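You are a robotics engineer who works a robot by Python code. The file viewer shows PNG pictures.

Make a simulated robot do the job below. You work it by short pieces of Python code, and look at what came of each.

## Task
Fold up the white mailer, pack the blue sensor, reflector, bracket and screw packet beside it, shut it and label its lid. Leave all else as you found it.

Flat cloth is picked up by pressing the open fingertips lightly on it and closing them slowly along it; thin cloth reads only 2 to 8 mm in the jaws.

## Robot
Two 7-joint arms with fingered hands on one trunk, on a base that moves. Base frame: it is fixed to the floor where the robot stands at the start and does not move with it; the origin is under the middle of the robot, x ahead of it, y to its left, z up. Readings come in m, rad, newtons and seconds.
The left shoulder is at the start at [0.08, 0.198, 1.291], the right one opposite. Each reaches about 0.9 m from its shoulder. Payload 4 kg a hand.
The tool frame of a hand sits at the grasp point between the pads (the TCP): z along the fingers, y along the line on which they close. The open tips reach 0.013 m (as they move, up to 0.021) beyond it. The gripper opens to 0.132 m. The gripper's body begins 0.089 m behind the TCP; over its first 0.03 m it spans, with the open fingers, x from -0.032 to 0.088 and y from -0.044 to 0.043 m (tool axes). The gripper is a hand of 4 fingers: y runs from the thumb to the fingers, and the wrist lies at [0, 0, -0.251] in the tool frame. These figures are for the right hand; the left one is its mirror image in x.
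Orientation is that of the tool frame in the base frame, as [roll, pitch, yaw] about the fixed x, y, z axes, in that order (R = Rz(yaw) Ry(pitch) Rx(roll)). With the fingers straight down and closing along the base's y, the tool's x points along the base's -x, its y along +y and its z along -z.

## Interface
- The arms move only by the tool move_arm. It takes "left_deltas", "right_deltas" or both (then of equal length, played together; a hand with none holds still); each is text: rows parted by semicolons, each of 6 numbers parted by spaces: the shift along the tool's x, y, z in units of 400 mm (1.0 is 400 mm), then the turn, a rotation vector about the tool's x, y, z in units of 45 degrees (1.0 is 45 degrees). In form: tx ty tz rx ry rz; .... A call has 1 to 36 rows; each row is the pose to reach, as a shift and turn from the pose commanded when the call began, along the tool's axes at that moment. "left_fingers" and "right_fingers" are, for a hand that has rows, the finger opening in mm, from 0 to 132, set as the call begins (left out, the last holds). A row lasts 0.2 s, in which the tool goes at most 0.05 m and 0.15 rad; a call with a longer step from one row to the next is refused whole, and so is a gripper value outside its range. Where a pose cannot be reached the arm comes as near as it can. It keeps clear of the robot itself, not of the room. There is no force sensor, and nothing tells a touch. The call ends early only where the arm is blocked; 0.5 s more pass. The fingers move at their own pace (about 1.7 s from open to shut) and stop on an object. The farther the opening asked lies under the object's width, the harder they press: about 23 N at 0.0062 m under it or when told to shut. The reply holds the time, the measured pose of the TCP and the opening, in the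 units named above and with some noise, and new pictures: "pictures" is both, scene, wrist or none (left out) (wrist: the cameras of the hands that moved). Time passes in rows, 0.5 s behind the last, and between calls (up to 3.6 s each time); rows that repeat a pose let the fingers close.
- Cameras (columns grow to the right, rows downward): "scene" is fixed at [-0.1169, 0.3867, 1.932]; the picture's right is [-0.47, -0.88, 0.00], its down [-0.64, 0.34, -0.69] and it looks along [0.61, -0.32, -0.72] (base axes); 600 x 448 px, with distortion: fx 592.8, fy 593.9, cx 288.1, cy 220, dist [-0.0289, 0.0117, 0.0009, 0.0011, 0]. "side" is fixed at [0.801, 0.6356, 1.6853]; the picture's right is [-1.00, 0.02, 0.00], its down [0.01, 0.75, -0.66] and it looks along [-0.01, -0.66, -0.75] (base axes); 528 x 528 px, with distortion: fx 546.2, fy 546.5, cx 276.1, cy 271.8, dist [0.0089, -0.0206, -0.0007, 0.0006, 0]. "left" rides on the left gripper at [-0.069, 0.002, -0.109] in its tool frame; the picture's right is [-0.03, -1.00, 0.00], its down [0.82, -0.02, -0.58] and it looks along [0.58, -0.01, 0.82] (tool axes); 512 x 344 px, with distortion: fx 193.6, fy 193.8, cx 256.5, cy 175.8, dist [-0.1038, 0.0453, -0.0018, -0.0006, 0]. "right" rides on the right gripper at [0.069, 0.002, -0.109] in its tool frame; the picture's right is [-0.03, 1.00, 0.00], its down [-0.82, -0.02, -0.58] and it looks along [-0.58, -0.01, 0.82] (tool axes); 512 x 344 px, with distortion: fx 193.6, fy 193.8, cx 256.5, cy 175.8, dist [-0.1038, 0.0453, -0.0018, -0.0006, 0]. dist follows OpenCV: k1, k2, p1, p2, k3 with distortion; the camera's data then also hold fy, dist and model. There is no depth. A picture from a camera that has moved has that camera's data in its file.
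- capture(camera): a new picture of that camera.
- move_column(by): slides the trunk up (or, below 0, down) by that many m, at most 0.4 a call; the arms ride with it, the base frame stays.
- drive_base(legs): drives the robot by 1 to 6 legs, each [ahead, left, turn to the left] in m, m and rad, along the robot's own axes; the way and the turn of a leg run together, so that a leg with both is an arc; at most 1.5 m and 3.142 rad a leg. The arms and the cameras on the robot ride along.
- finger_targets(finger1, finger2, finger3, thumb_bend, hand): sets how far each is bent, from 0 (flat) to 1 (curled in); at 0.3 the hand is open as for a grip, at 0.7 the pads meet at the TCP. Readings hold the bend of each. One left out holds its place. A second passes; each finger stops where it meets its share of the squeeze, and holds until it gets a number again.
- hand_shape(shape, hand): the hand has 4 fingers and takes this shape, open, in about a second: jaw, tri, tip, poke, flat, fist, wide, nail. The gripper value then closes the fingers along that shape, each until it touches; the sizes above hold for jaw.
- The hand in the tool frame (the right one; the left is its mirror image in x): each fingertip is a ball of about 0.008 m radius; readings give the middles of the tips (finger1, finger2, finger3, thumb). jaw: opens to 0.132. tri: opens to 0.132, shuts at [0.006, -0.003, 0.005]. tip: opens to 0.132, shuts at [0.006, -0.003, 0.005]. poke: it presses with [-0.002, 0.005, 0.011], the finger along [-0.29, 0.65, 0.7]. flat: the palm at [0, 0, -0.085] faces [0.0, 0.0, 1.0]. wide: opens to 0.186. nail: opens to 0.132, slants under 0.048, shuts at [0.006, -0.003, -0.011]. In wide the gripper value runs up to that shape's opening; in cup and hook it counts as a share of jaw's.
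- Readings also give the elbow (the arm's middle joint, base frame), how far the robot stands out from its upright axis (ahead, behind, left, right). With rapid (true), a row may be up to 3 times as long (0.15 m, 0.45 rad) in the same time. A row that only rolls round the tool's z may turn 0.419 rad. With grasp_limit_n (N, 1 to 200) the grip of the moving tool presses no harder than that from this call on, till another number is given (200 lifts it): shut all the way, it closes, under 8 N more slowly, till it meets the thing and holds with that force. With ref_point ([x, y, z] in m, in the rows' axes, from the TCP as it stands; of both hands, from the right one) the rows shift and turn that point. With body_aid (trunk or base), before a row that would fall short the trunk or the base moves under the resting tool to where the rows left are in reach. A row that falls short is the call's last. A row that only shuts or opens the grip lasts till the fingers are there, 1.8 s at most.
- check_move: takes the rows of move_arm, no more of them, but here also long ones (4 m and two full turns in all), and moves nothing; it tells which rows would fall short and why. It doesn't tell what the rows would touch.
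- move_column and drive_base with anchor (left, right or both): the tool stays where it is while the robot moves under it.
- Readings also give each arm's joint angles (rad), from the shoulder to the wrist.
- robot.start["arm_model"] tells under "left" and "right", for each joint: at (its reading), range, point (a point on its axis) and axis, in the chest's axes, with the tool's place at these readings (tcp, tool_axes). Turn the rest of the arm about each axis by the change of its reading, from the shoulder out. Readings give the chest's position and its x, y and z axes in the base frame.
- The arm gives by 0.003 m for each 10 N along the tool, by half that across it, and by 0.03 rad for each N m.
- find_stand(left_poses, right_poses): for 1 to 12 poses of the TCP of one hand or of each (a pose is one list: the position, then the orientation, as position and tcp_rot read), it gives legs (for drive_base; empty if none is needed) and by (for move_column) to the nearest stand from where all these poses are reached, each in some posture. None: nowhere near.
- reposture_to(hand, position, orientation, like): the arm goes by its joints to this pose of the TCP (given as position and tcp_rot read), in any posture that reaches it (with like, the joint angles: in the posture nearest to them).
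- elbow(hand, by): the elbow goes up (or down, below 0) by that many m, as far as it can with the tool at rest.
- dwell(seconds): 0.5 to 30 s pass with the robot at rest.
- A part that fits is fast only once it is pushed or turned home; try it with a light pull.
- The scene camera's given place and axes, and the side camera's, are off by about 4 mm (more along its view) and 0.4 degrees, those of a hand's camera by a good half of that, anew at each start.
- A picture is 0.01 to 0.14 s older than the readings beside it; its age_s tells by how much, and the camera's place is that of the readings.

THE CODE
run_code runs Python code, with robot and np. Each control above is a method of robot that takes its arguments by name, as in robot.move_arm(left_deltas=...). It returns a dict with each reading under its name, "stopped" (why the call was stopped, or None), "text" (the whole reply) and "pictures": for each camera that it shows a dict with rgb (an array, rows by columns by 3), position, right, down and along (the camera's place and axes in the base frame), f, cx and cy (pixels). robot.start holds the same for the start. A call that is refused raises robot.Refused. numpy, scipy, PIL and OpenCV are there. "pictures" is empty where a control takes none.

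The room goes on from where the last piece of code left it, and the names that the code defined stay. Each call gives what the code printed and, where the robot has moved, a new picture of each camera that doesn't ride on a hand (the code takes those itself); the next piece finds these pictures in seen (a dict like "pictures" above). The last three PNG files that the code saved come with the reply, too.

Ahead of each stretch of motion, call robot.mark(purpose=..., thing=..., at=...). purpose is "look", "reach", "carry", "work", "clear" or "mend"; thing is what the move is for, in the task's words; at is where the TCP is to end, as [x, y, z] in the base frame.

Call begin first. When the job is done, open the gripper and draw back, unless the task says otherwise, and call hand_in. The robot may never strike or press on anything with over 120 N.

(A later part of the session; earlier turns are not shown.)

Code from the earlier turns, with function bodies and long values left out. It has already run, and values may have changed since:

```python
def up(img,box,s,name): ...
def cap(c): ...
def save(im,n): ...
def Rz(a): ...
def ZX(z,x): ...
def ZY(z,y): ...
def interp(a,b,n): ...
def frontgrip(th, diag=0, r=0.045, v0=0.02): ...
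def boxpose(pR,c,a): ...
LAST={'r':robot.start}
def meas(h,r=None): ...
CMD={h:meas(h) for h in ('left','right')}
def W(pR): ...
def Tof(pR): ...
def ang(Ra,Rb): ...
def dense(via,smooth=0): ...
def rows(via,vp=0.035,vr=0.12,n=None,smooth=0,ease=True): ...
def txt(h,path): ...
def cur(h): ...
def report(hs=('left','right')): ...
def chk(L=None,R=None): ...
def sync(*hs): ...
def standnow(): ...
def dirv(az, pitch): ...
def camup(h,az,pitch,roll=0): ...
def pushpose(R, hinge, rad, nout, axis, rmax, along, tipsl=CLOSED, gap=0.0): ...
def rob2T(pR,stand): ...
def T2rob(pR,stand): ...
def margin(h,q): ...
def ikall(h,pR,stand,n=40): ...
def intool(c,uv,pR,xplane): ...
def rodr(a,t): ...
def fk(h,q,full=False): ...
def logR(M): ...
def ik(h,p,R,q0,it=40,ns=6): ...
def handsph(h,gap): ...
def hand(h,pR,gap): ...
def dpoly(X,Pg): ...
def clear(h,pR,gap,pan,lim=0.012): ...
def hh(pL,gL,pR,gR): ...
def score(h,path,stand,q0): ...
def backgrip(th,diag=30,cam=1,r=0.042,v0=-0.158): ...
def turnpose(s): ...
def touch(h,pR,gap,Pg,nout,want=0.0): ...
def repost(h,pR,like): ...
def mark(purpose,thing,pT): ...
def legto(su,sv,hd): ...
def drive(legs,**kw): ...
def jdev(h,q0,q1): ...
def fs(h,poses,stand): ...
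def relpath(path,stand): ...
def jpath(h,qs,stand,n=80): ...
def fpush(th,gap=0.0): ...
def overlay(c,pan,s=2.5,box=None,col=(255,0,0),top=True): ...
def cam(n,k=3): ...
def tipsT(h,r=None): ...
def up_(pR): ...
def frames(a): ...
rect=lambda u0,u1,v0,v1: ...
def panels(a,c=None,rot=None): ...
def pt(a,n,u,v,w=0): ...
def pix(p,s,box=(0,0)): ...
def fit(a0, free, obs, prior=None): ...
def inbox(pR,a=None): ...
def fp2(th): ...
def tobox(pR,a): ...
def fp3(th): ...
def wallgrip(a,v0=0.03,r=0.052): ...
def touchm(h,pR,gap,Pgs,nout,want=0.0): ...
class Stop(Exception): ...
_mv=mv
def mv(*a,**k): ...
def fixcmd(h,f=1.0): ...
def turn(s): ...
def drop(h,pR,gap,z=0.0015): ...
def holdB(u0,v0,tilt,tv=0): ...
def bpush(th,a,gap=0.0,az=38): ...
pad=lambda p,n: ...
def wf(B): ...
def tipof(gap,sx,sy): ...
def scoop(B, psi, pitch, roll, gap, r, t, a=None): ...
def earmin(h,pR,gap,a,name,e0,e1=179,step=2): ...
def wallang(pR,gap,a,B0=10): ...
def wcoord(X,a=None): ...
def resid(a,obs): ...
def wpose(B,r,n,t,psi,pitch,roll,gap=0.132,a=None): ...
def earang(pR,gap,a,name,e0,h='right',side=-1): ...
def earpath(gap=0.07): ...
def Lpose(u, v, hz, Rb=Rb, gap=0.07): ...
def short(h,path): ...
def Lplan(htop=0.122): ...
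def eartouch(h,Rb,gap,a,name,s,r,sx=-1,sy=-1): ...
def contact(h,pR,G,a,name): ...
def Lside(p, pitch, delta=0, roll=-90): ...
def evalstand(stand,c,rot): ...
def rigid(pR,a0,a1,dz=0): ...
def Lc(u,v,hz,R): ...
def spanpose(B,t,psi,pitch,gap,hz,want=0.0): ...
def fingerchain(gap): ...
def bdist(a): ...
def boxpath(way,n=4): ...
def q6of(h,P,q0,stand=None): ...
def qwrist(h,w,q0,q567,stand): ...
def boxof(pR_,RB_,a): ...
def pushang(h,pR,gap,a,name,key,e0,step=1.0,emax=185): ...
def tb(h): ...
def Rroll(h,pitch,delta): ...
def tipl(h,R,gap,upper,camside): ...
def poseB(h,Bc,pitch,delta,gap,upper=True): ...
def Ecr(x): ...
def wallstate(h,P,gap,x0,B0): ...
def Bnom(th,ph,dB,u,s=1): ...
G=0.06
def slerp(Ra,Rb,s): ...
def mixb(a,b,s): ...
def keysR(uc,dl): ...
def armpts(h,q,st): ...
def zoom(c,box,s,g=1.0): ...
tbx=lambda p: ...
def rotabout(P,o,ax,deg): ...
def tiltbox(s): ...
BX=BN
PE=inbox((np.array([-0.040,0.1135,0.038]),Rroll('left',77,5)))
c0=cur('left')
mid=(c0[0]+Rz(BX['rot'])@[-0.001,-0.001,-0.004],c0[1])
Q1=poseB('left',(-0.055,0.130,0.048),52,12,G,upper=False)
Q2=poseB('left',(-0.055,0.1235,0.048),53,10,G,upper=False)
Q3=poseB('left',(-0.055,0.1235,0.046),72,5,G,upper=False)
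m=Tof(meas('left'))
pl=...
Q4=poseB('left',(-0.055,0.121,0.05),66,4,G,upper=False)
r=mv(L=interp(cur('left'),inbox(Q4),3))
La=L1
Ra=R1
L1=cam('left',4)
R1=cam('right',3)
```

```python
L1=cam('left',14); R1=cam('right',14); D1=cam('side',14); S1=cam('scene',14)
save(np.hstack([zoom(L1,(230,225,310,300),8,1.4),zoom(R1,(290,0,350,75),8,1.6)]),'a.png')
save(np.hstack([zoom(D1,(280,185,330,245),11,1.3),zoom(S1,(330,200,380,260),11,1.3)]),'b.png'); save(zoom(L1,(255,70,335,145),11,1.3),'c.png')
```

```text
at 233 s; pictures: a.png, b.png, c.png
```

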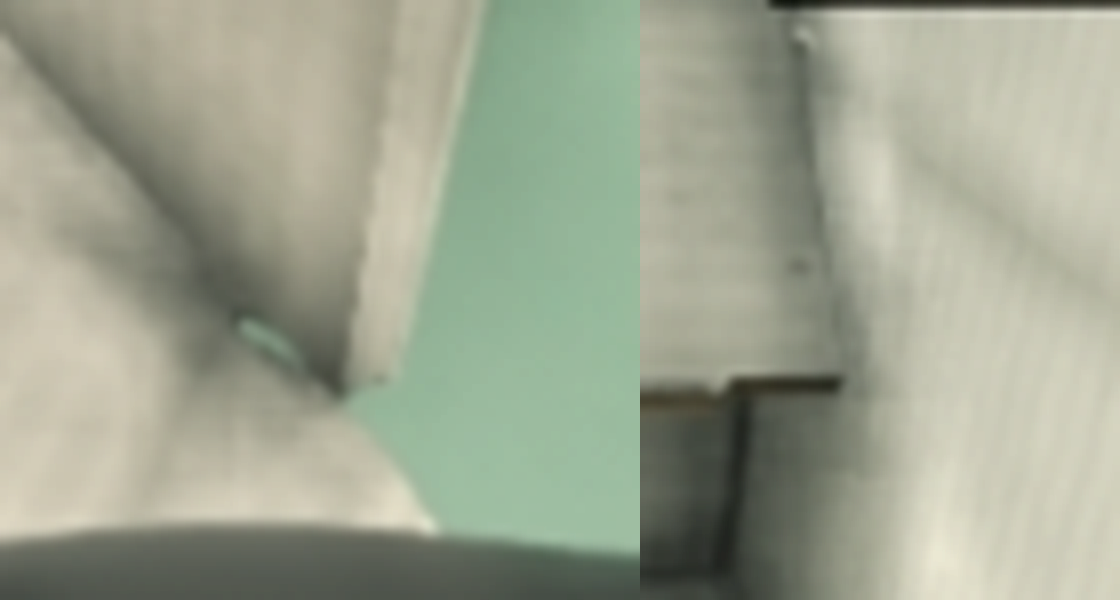

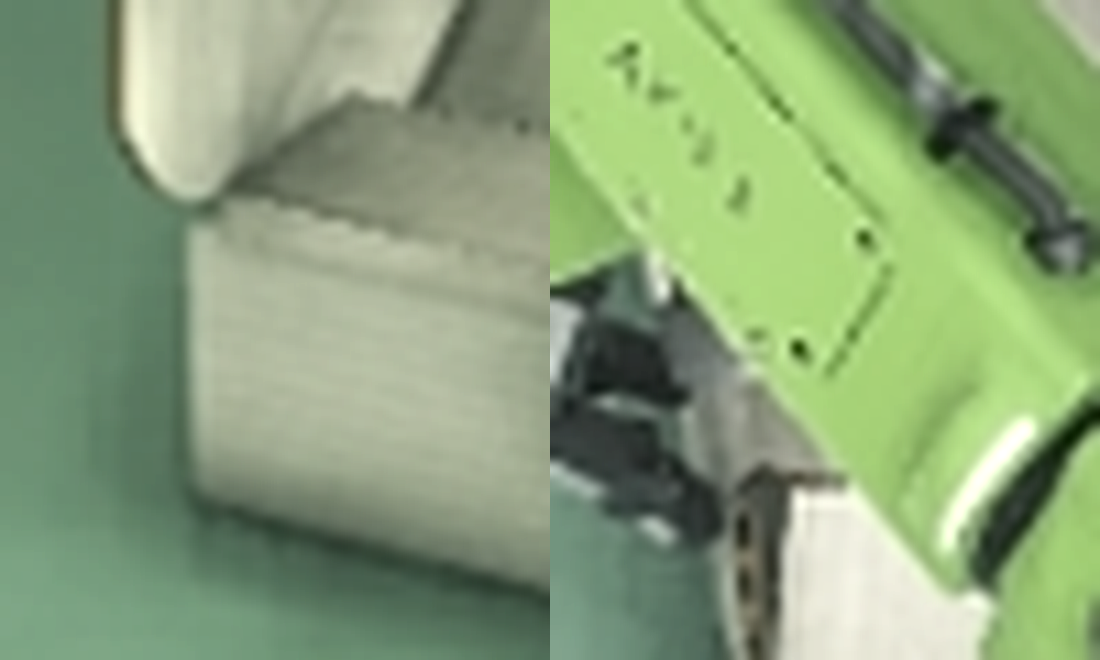

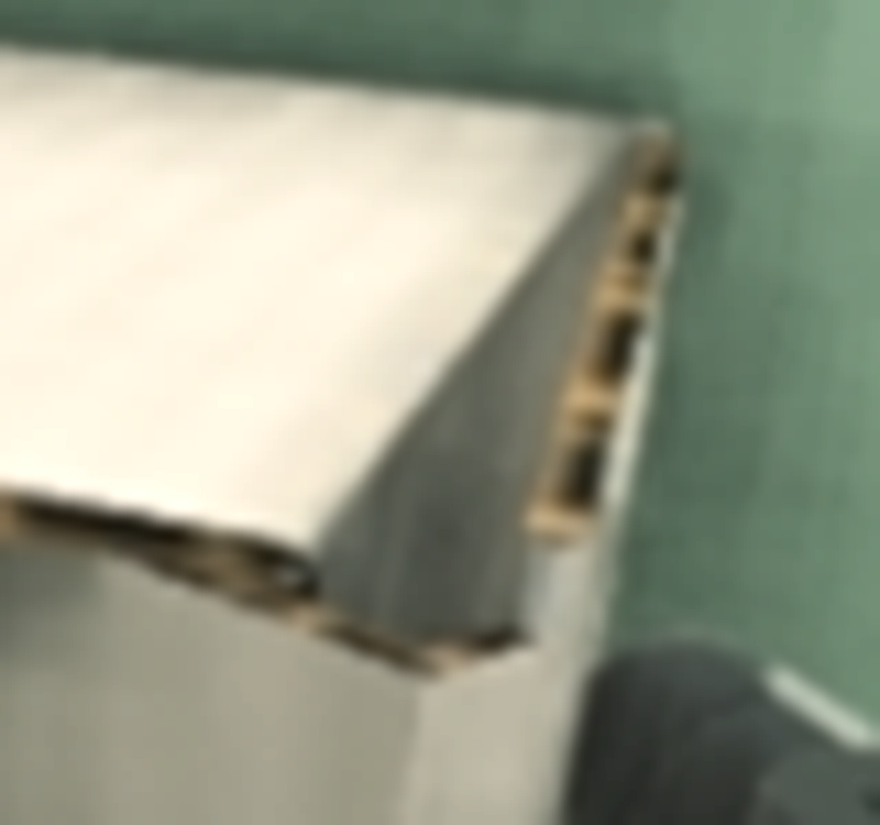

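```python
r=robot.finger_targets(finger1=0.115,finger2=0.175,hand='right'); LAST['r']=r; print(r['right_bend']); print(tb('right')); report(); print(tb('left'))
La=L1; L1=cam('left',6); R1=cam('right',4)
save(np.hstack([zoom(c,(230,70,340,300),4.5,1.2) for c in (La,L1)]),'a.png'); save(overlay(R1,{},2),'b.png')
```

```text
[0.09, 0.16, 0.19, 0.03]
[[ 0.0957 -0.1052  0.0514]
 [ 0.0889 -0.1115  0.0164]
 [-0.0858 -0.1067  0.0155]
 [-0.0868 -0.0994  0.0525]]
left T [-0.0147  0.1434  0.0713] err mm [1.5 2.9 0.1] deg [0.1 0.  0.3] open 0.0594 q [0.316, 0.093, 1.292, 0.419, 1.415, -2.515, -0.99]
right T [-0.0914 -0.0376  0.0326] err mm [ 0.9 -2.5 -0.4] deg [-0.   0.1  0. ] open 0.1671 q [-0.038, -0.031, 0.36, 1.311, 1.731, -1.548, 0.602]
[[-0.055   0.0578  0.0795]
 [-0.019   0.0594  0.0815]
 [-0.0199  0.126   0.0526]
 [-0.0567  0.1255  0.0505]]
at 234 s; pictures: scene, side, a.png, b.png
```

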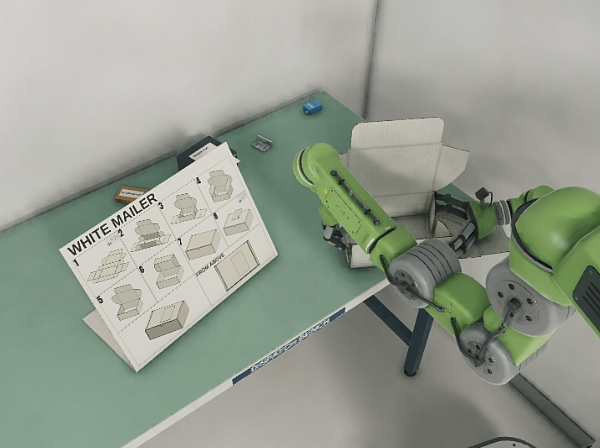

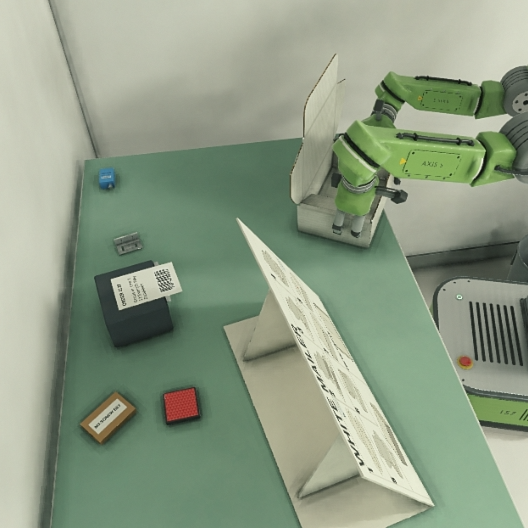

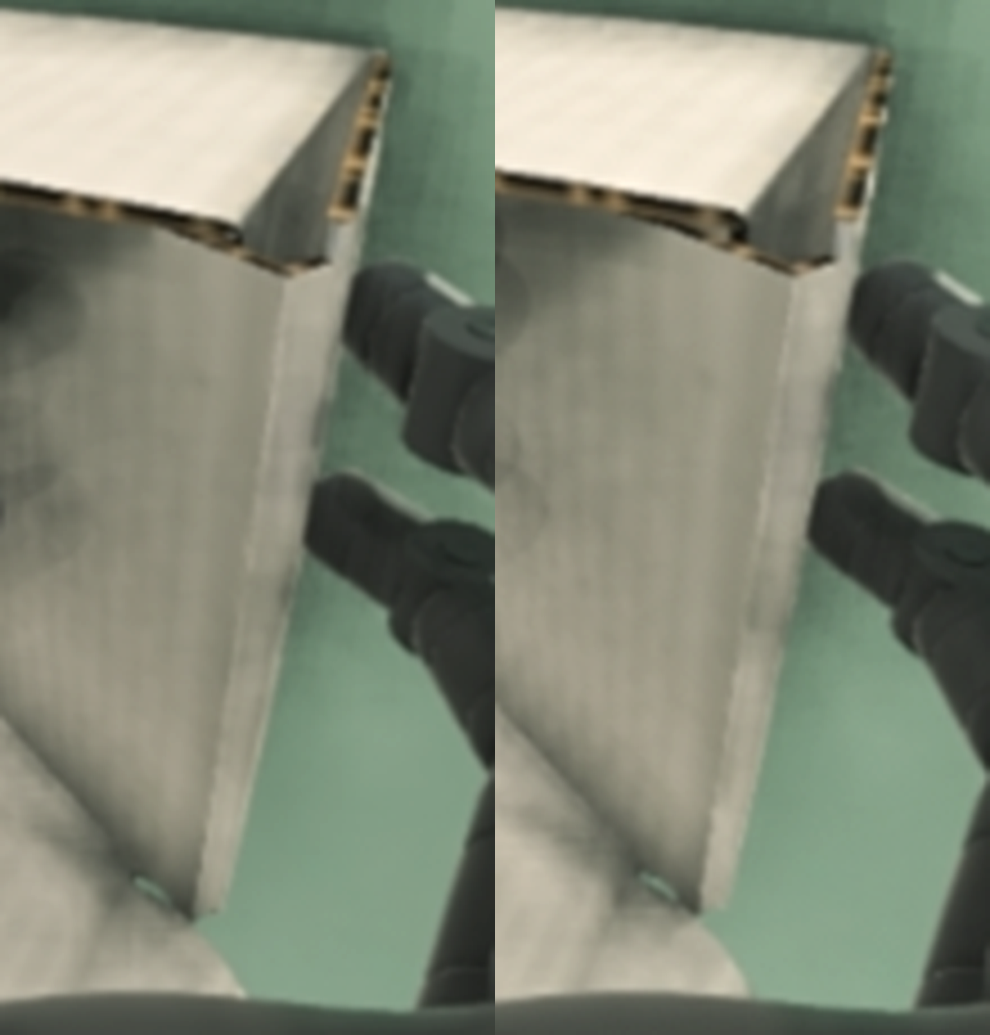

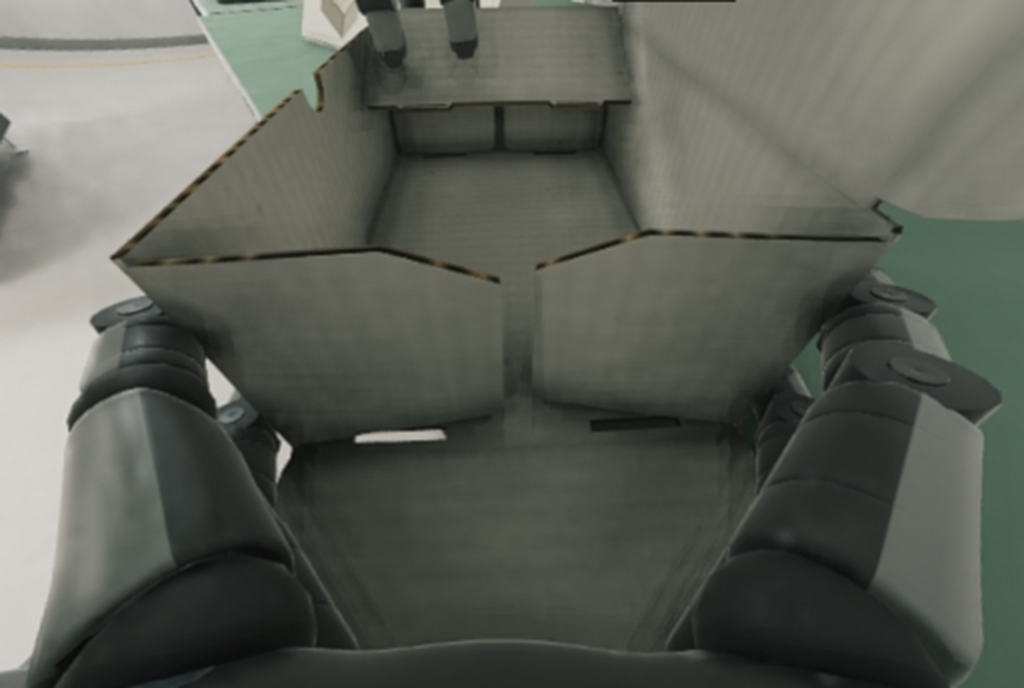

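```python
Q5=poseB('left',(-0.055,0.136,0.05),58,4,G,upper=False)
mark('mend','left side wall of the white mailer',inbox(Q5)[0])
r=mv(L=interp(cur('left'),inbox(Q5),3)); print(tb('left')); print(tb('right'))
La=L1; L1=cam('left',6); R1=cam('right',4)
save(np.hstack([zoom(c,(230,70,350,300),4.5,1.2) for c in (La,L1)]),'a.png'); save(overlay(R1,{},2),'b.png')
```

```text
TEXT ["left joints allow a turn about the tool's z of: [2.269, -4.189]"]
rows 3 clock 235.6
left T [-0.0055  0.1549  0.0749] err mm [ 0.5 -0.7 -0.5] deg [0.2 0.1 0.2] open 0.0607 q [0.393, 0.25, 1.199, 0.265, 1.546, -2.548, -1.021]
[[-0.0544  0.0707  0.0887]
 [-0.0179  0.073   0.092 ]
 [-0.0187  0.1378  0.0517]
 [-0.0556  0.137   0.0497]]
[[ 0.0934 -0.1014  0.0508]
 [ 0.0871 -0.108   0.0161]
 [-0.0872 -0.1059  0.016 ]
 [-0.0867 -0.0975  0.0519]]
at 236 s; pictures: scene, side, a.png, b.png
```

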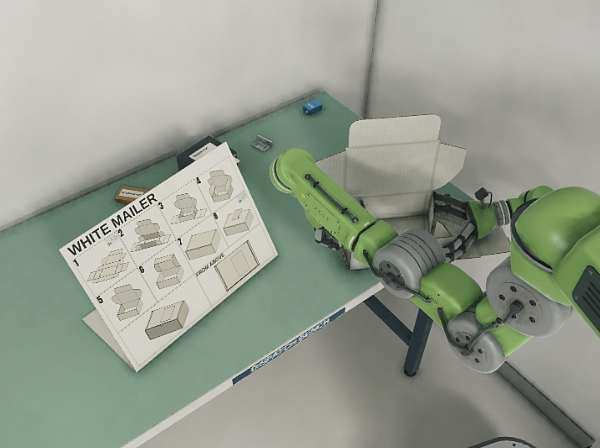

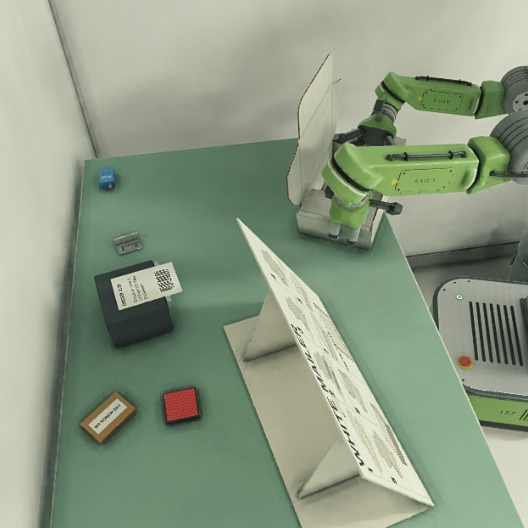

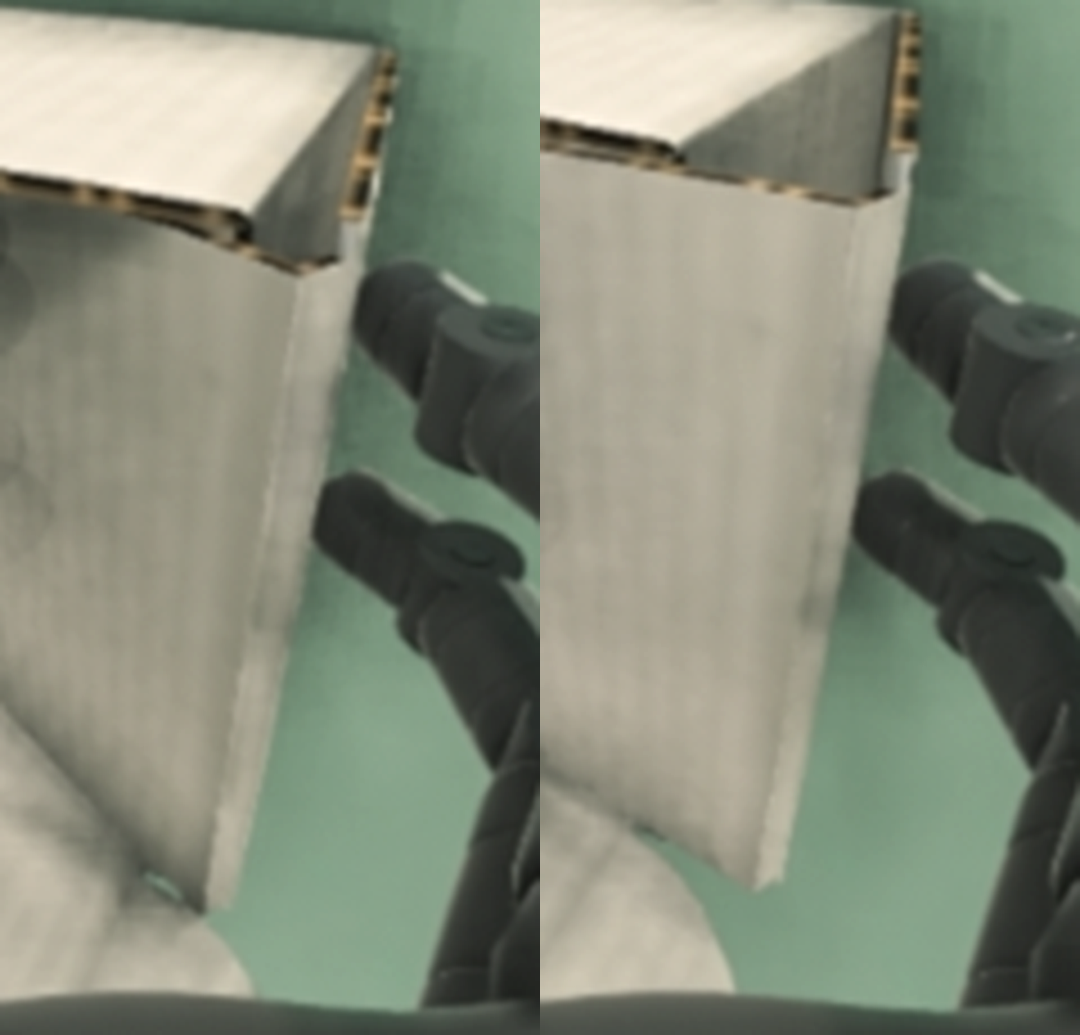

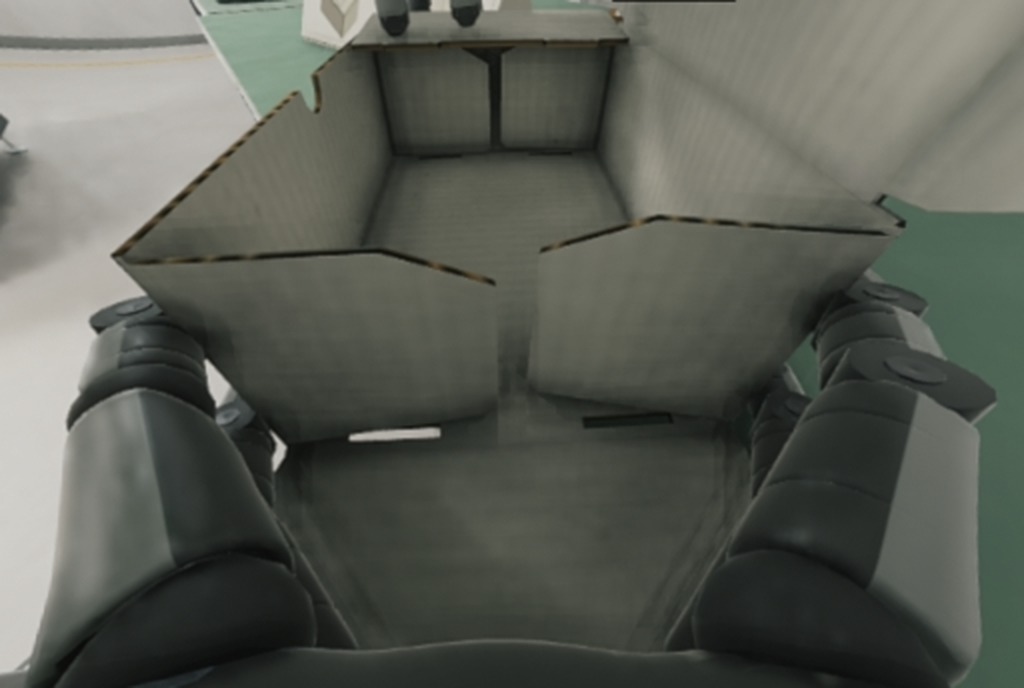

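```python
Z=(230,70)
obs=[(L1,pix((905-540,12),4.5,Z),'base',(-0.0785,0.1175)),(L1,pix((678-540,152),4.5,Z),'F',(-0.156,0.115)),(L1,pix((905-540,150),4.5,Z),'oL',(-0.0775,0.198)),(L1,pix((783-540,880),4.5,Z),'oL',(0.0775,0.198)),
(R1,pix((395,434),2),'base',(-0.0405,-0.112)),(R1,pix((628,421),2),'base',(0.0405,-0.112)),(R1,pix((440,156),2),'base',(-0.0405,0.112)),(R1,pix((550,153),2),'base',(0.0405,0.112)),(R1,pix((114,256),2),'F',(-0.156,-0.115)),(R1,pix((903,226),2),'B',(0.156,-0.115))]
a=fit(dict(BX,oL=75,B=87),['cu','cv','rot','oL','B','F'],obs); print([(x[0],float(x[2])) for x in resid(a,obs)]); BX=a
Q6=poseB('left',(-0.055,0.1240,0.05),52,4,G,upper=False)
mark('mend','left side wall of the white mailer',inbox(Q6)[0])
r=mv(L=rows([cur('left'),inbox(Q6)],n=5)); print(tb('left')); print(tb('right')); report(['right'])
La=L1; L1=cam('left',6); R1=cam('right',4)
save(np.hstack([zoom(c,(230,70,350,300),4.5,1.2) for c in (La,L1)]),'a.png'); save(overlay(R1,{},2),'b.png')
```

```text
{'cu': (-0.0406, 0.0006), 'cv': (0.0457, 0.0006), 'rot': (-32.5583, 0.2334), 'oL': (71.1471, 0.7958), 'B': (83.7001, 1.6399), 'F': (91.7094, 0.9022)} rms 0.93 max 2.38
[('base', 1.6), ('F', 2.7), ('oL', 1.2), ('oL', 2.8), ('base', 1.5), ('base', 2.6), ('base', 3.0), ('base', 1.5), ('F', 3.7), ('B', 1.6)]
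TEXT ["left joints allow a turn about the tool's z of: [2.269, -4.014]"]
rows 5 clock 237.1
left T [-0.0178  0.1498  0.0782] err mm [ 1.6  1.5 -0.1] deg [ 0.1  0.  -0.1] open 0.0603 q [0.419, 0.237, 1.237, 0.19, 1.649, -2.562, -0.997]
[[-0.0549  0.0657  0.0957]
 [-0.0184  0.0681  0.0988]
 [-0.0191  0.1283  0.0527]
 [-0.0557  0.1275  0.0499]]
[[ 0.096  -0.1028  0.0514]
 [ 0.0887 -0.108   0.0157]
 [-0.0888 -0.1026  0.0149]
 [-0.0879 -0.0935  0.051 ]]
right T [-0.0926 -0.0362  0.032 ] err mm [-0.2 -1.1 -1. ] deg [-0.2 -0.1  0.4] open 0.1689 q [-0.038, -0.026, 0.358, 1.306, 1.738, -1.559, 0.597]
at 237 s; pictures: scene, side, a.png, b.png
```

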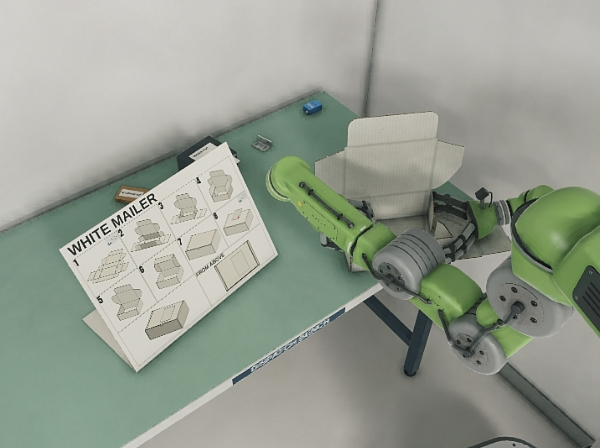

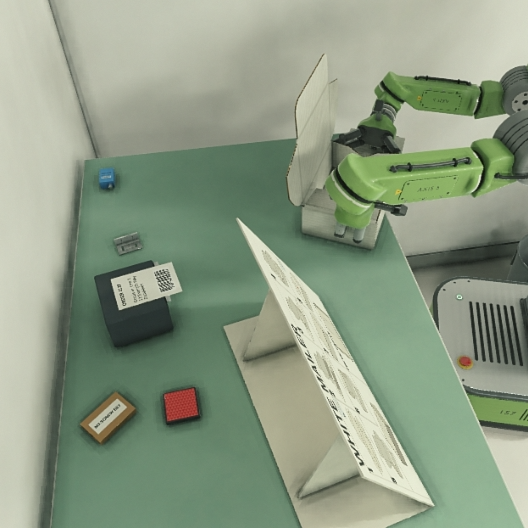

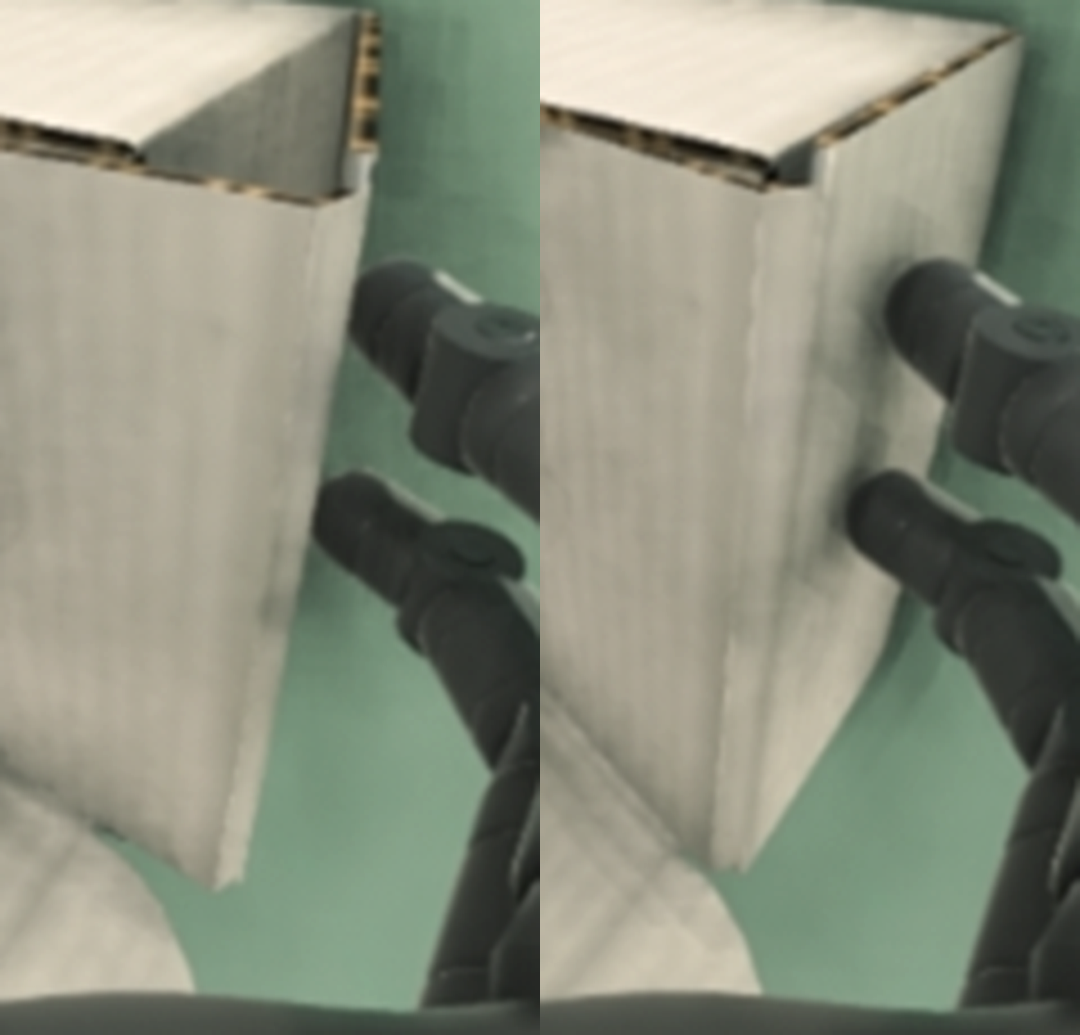

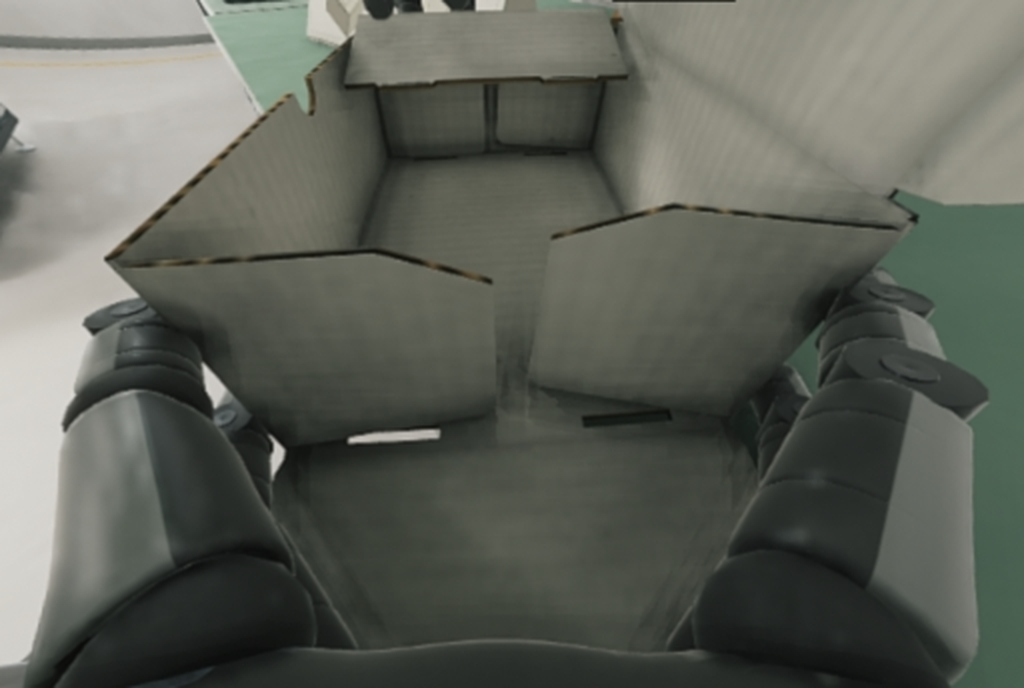

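```python
Q7=poseB('left',(-0.055,0.1235,0.046),74,3,G,upper=False)
mark('work','left side wall of the white mailer',inbox(Q7)[0])
r=mv(R=[cur('right')]*11,rf=150,grasp_limit_n=13); print(r['right_bend']); print(tb('right')); La=cam('left',4)
r=mv(L=rows([cur('left'),inbox(Q7)],n=5)); print(tb('left')); print(tb('right')); report(['right'])
L1=cam('left',6); R1=cam('right',4)
save(np.hstack([zoom(c,(230,70,350,300),4.5,1.2) for c in (La,L1)]),'a.png'); save(overlay(R1,{},2),'b.png')
```

```text
TEXT ["right joints allow a turn about the tool's z of: [2.443, -3.491]"]
rows 11 clock 239.9
right T [-0.0926 -0.0359  0.0323] err mm [-0.3 -0.9 -0.7] deg [-0.1 -0.2  0.4] open 0.1642 q [-0.038, -0.026, 0.358, 1.306, 1.74, -1.559, 0.595]
[0.14, 0.2, 0.22, 0.05]
[[ 0.0905 -0.1005  0.0513]
 [ 0.085  -0.1057  0.0158]
 [-0.0826 -0.1004  0.0145]
 [-0.0848 -0.0924  0.051 ]]
TEXT ["left joints allow a turn about the tool's z of: [2.269, -4.189]"]
rows 5 clock 241.2
left T [-0.0227  0.1417  0.0642] err mm [1.6 1.2 2. ] deg [-0.2 -0.3  0.2] open 0.0607 q [0.251, -0.023, 1.319, 0.574, 1.278, -2.498, -0.951]
[[-0.0536  0.0518  0.0692]
 [-0.0181  0.0532  0.0713]
 [-0.0186  0.1271  0.0492]
 [-0.0552  0.1248  0.0486]]
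[[ 0.089  -0.0993  0.0517]
 [ 0.0847 -0.107   0.0158]
 [-0.083  -0.1005  0.0146]
 [-0.0863 -0.093   0.0506]]
right T [-0.0924 -0.0367  0.0325] err mm [-0.  -1.6 -0.5] deg [-0.4 -0.6  0. ] open 0.1616 q [-0.04, -0.038, 0.375, 1.297, 1.737, -1.545, 0.581]
at 241 s; pictures: scene, side, a.png, b.png
```

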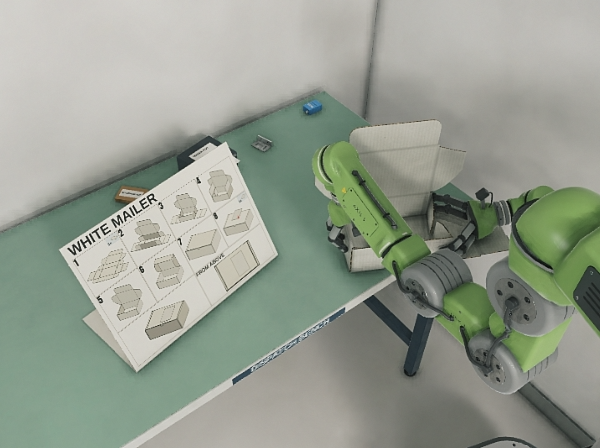

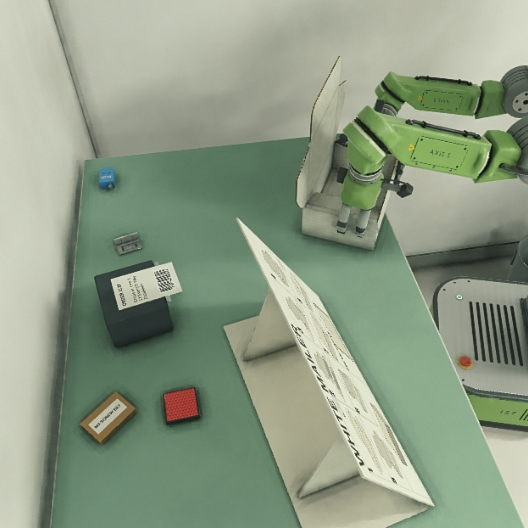

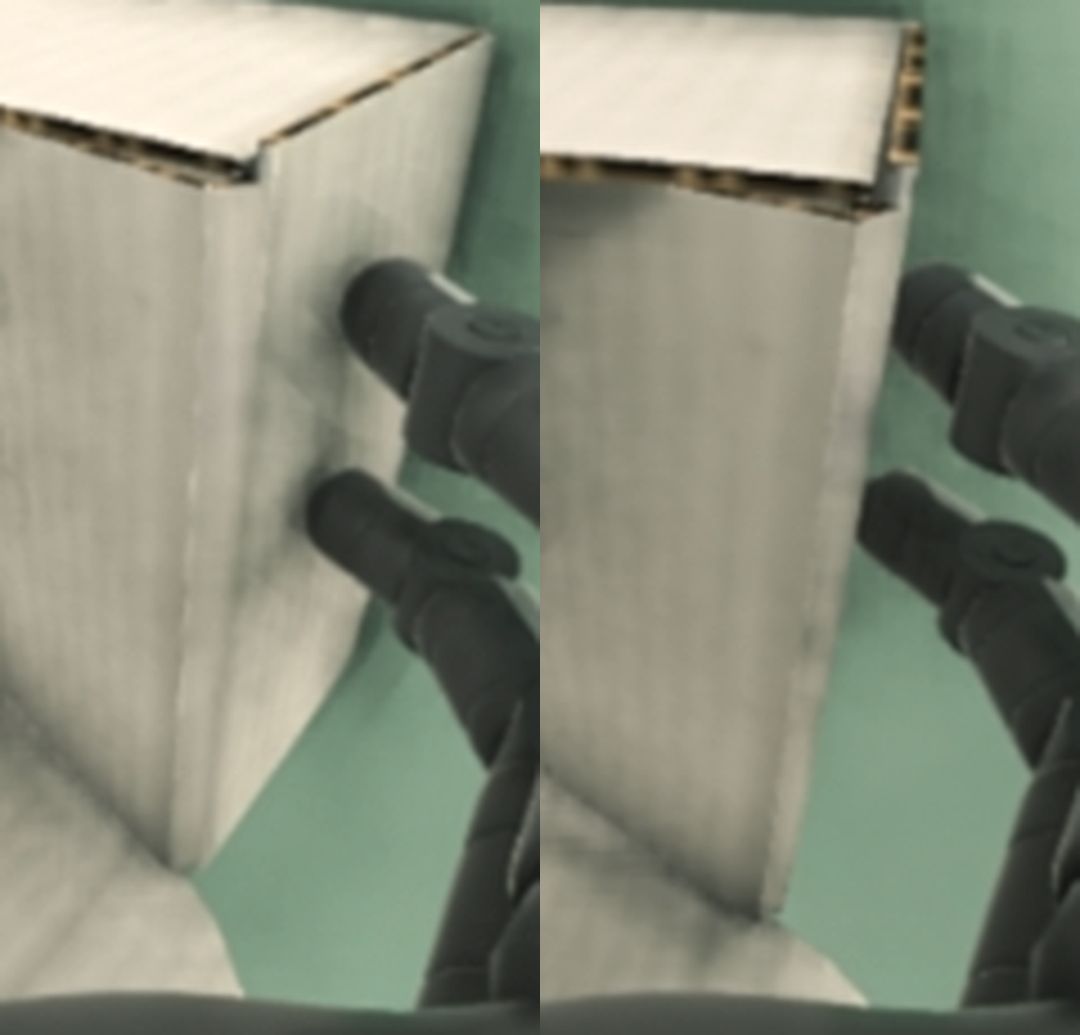

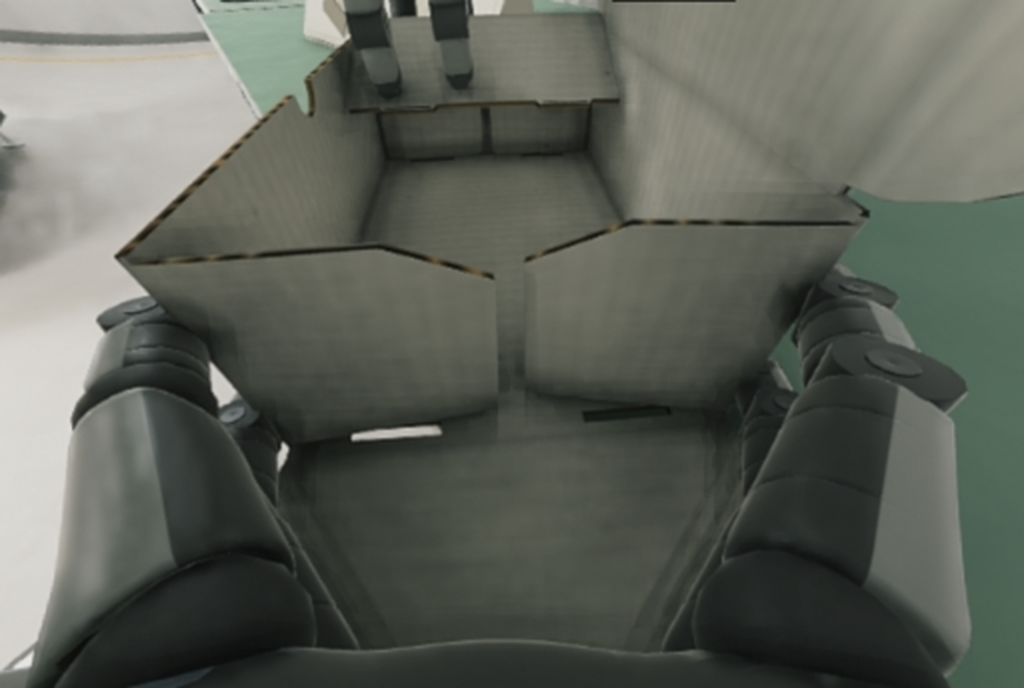

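```python
import inspect
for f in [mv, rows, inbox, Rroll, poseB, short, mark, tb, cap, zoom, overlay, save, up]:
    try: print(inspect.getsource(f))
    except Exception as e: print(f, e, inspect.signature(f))
print(BX)
print(CMD)
```

```text
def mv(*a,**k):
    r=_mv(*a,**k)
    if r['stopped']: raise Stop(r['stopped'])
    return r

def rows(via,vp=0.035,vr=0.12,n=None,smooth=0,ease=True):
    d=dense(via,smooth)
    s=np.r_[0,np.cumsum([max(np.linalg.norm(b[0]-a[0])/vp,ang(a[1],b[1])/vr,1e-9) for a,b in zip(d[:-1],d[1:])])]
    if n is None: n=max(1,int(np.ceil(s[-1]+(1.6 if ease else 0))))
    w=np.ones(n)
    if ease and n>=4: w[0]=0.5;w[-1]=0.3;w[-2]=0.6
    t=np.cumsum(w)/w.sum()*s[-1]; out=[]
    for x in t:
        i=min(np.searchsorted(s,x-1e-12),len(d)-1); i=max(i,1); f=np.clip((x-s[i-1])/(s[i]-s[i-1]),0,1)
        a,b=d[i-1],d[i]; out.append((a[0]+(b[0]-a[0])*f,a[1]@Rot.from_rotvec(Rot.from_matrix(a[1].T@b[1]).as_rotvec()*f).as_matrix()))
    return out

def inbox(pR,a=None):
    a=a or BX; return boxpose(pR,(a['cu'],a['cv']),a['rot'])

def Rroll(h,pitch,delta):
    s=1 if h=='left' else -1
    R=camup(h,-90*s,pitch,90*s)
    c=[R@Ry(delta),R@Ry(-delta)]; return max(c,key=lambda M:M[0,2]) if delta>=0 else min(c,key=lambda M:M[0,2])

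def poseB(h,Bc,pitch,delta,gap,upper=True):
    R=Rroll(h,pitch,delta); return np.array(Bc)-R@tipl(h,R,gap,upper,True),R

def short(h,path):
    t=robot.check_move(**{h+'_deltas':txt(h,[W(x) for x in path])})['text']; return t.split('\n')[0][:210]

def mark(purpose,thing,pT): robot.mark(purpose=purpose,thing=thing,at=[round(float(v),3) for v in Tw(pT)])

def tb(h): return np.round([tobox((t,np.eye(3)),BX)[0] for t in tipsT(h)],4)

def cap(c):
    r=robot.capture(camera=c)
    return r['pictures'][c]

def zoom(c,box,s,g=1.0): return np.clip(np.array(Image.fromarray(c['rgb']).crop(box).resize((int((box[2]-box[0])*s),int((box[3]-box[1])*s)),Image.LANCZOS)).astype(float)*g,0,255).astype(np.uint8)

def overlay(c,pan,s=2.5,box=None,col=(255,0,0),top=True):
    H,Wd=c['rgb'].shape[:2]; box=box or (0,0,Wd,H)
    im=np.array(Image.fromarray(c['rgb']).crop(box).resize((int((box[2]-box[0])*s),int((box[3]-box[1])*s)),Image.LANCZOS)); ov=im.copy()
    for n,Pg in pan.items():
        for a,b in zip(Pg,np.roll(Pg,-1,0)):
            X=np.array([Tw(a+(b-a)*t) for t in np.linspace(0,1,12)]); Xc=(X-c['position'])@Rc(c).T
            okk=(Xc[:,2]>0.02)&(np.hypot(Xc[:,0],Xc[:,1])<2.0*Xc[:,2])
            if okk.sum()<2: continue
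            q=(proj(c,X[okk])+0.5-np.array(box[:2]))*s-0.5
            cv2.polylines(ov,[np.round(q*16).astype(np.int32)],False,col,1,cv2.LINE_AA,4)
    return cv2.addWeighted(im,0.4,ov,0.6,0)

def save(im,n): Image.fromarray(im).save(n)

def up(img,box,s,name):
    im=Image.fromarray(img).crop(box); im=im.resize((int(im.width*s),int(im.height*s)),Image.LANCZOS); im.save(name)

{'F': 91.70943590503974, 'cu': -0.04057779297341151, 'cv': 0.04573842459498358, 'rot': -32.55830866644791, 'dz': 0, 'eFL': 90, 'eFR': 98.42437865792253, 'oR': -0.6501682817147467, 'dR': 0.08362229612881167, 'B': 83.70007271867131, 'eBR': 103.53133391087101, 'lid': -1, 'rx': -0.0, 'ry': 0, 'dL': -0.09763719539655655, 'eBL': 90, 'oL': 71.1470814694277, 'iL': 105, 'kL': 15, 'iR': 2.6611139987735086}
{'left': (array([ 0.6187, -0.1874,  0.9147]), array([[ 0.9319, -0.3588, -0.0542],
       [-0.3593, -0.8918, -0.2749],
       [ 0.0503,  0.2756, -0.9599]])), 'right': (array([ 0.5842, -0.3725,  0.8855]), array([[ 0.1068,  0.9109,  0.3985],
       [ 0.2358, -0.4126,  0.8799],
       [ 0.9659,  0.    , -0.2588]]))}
at 241 s; pictures: none, as the robot has not moved
```

```python
S=cap('scene');D=cap('side');Lc=cap('left');Rc_=cap('right')
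save(np.hstack([zoom(S,(0,0,600,448),1.6)[:716], zoom(D,(0,0,528,528),716/528)[:716]]),'a.png')
save(np.hstack([zoom(Lc,(0,0,512,344),1.8),zoom(Rc_,(0,0,512,344),1.8)]),'b.png')
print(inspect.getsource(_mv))
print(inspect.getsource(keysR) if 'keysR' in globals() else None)
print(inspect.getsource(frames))
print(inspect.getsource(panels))
print(tb('left'),tb('right'))
```

```text
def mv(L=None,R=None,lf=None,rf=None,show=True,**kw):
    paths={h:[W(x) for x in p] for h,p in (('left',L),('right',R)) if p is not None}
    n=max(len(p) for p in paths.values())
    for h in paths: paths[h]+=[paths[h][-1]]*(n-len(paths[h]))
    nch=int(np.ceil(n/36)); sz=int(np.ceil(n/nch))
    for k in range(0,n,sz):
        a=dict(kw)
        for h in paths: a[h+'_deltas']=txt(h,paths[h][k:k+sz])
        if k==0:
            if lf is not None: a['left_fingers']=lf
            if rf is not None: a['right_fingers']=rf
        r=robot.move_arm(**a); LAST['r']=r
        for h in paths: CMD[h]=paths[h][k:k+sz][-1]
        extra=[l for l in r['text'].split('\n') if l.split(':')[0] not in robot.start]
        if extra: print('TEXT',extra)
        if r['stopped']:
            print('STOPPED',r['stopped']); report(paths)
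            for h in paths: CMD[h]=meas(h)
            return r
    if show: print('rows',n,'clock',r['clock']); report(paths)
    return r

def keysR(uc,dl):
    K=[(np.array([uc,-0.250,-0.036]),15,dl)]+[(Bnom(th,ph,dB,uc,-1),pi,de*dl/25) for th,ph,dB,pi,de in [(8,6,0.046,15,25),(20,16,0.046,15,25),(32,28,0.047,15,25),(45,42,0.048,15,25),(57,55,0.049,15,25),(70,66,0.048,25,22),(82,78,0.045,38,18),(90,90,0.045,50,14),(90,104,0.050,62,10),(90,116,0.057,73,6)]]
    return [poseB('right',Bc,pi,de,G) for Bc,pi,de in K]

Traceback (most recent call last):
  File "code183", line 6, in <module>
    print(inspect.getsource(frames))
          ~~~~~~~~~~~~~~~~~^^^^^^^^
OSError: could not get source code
at 241 s; pictures: a.png, b.png
```

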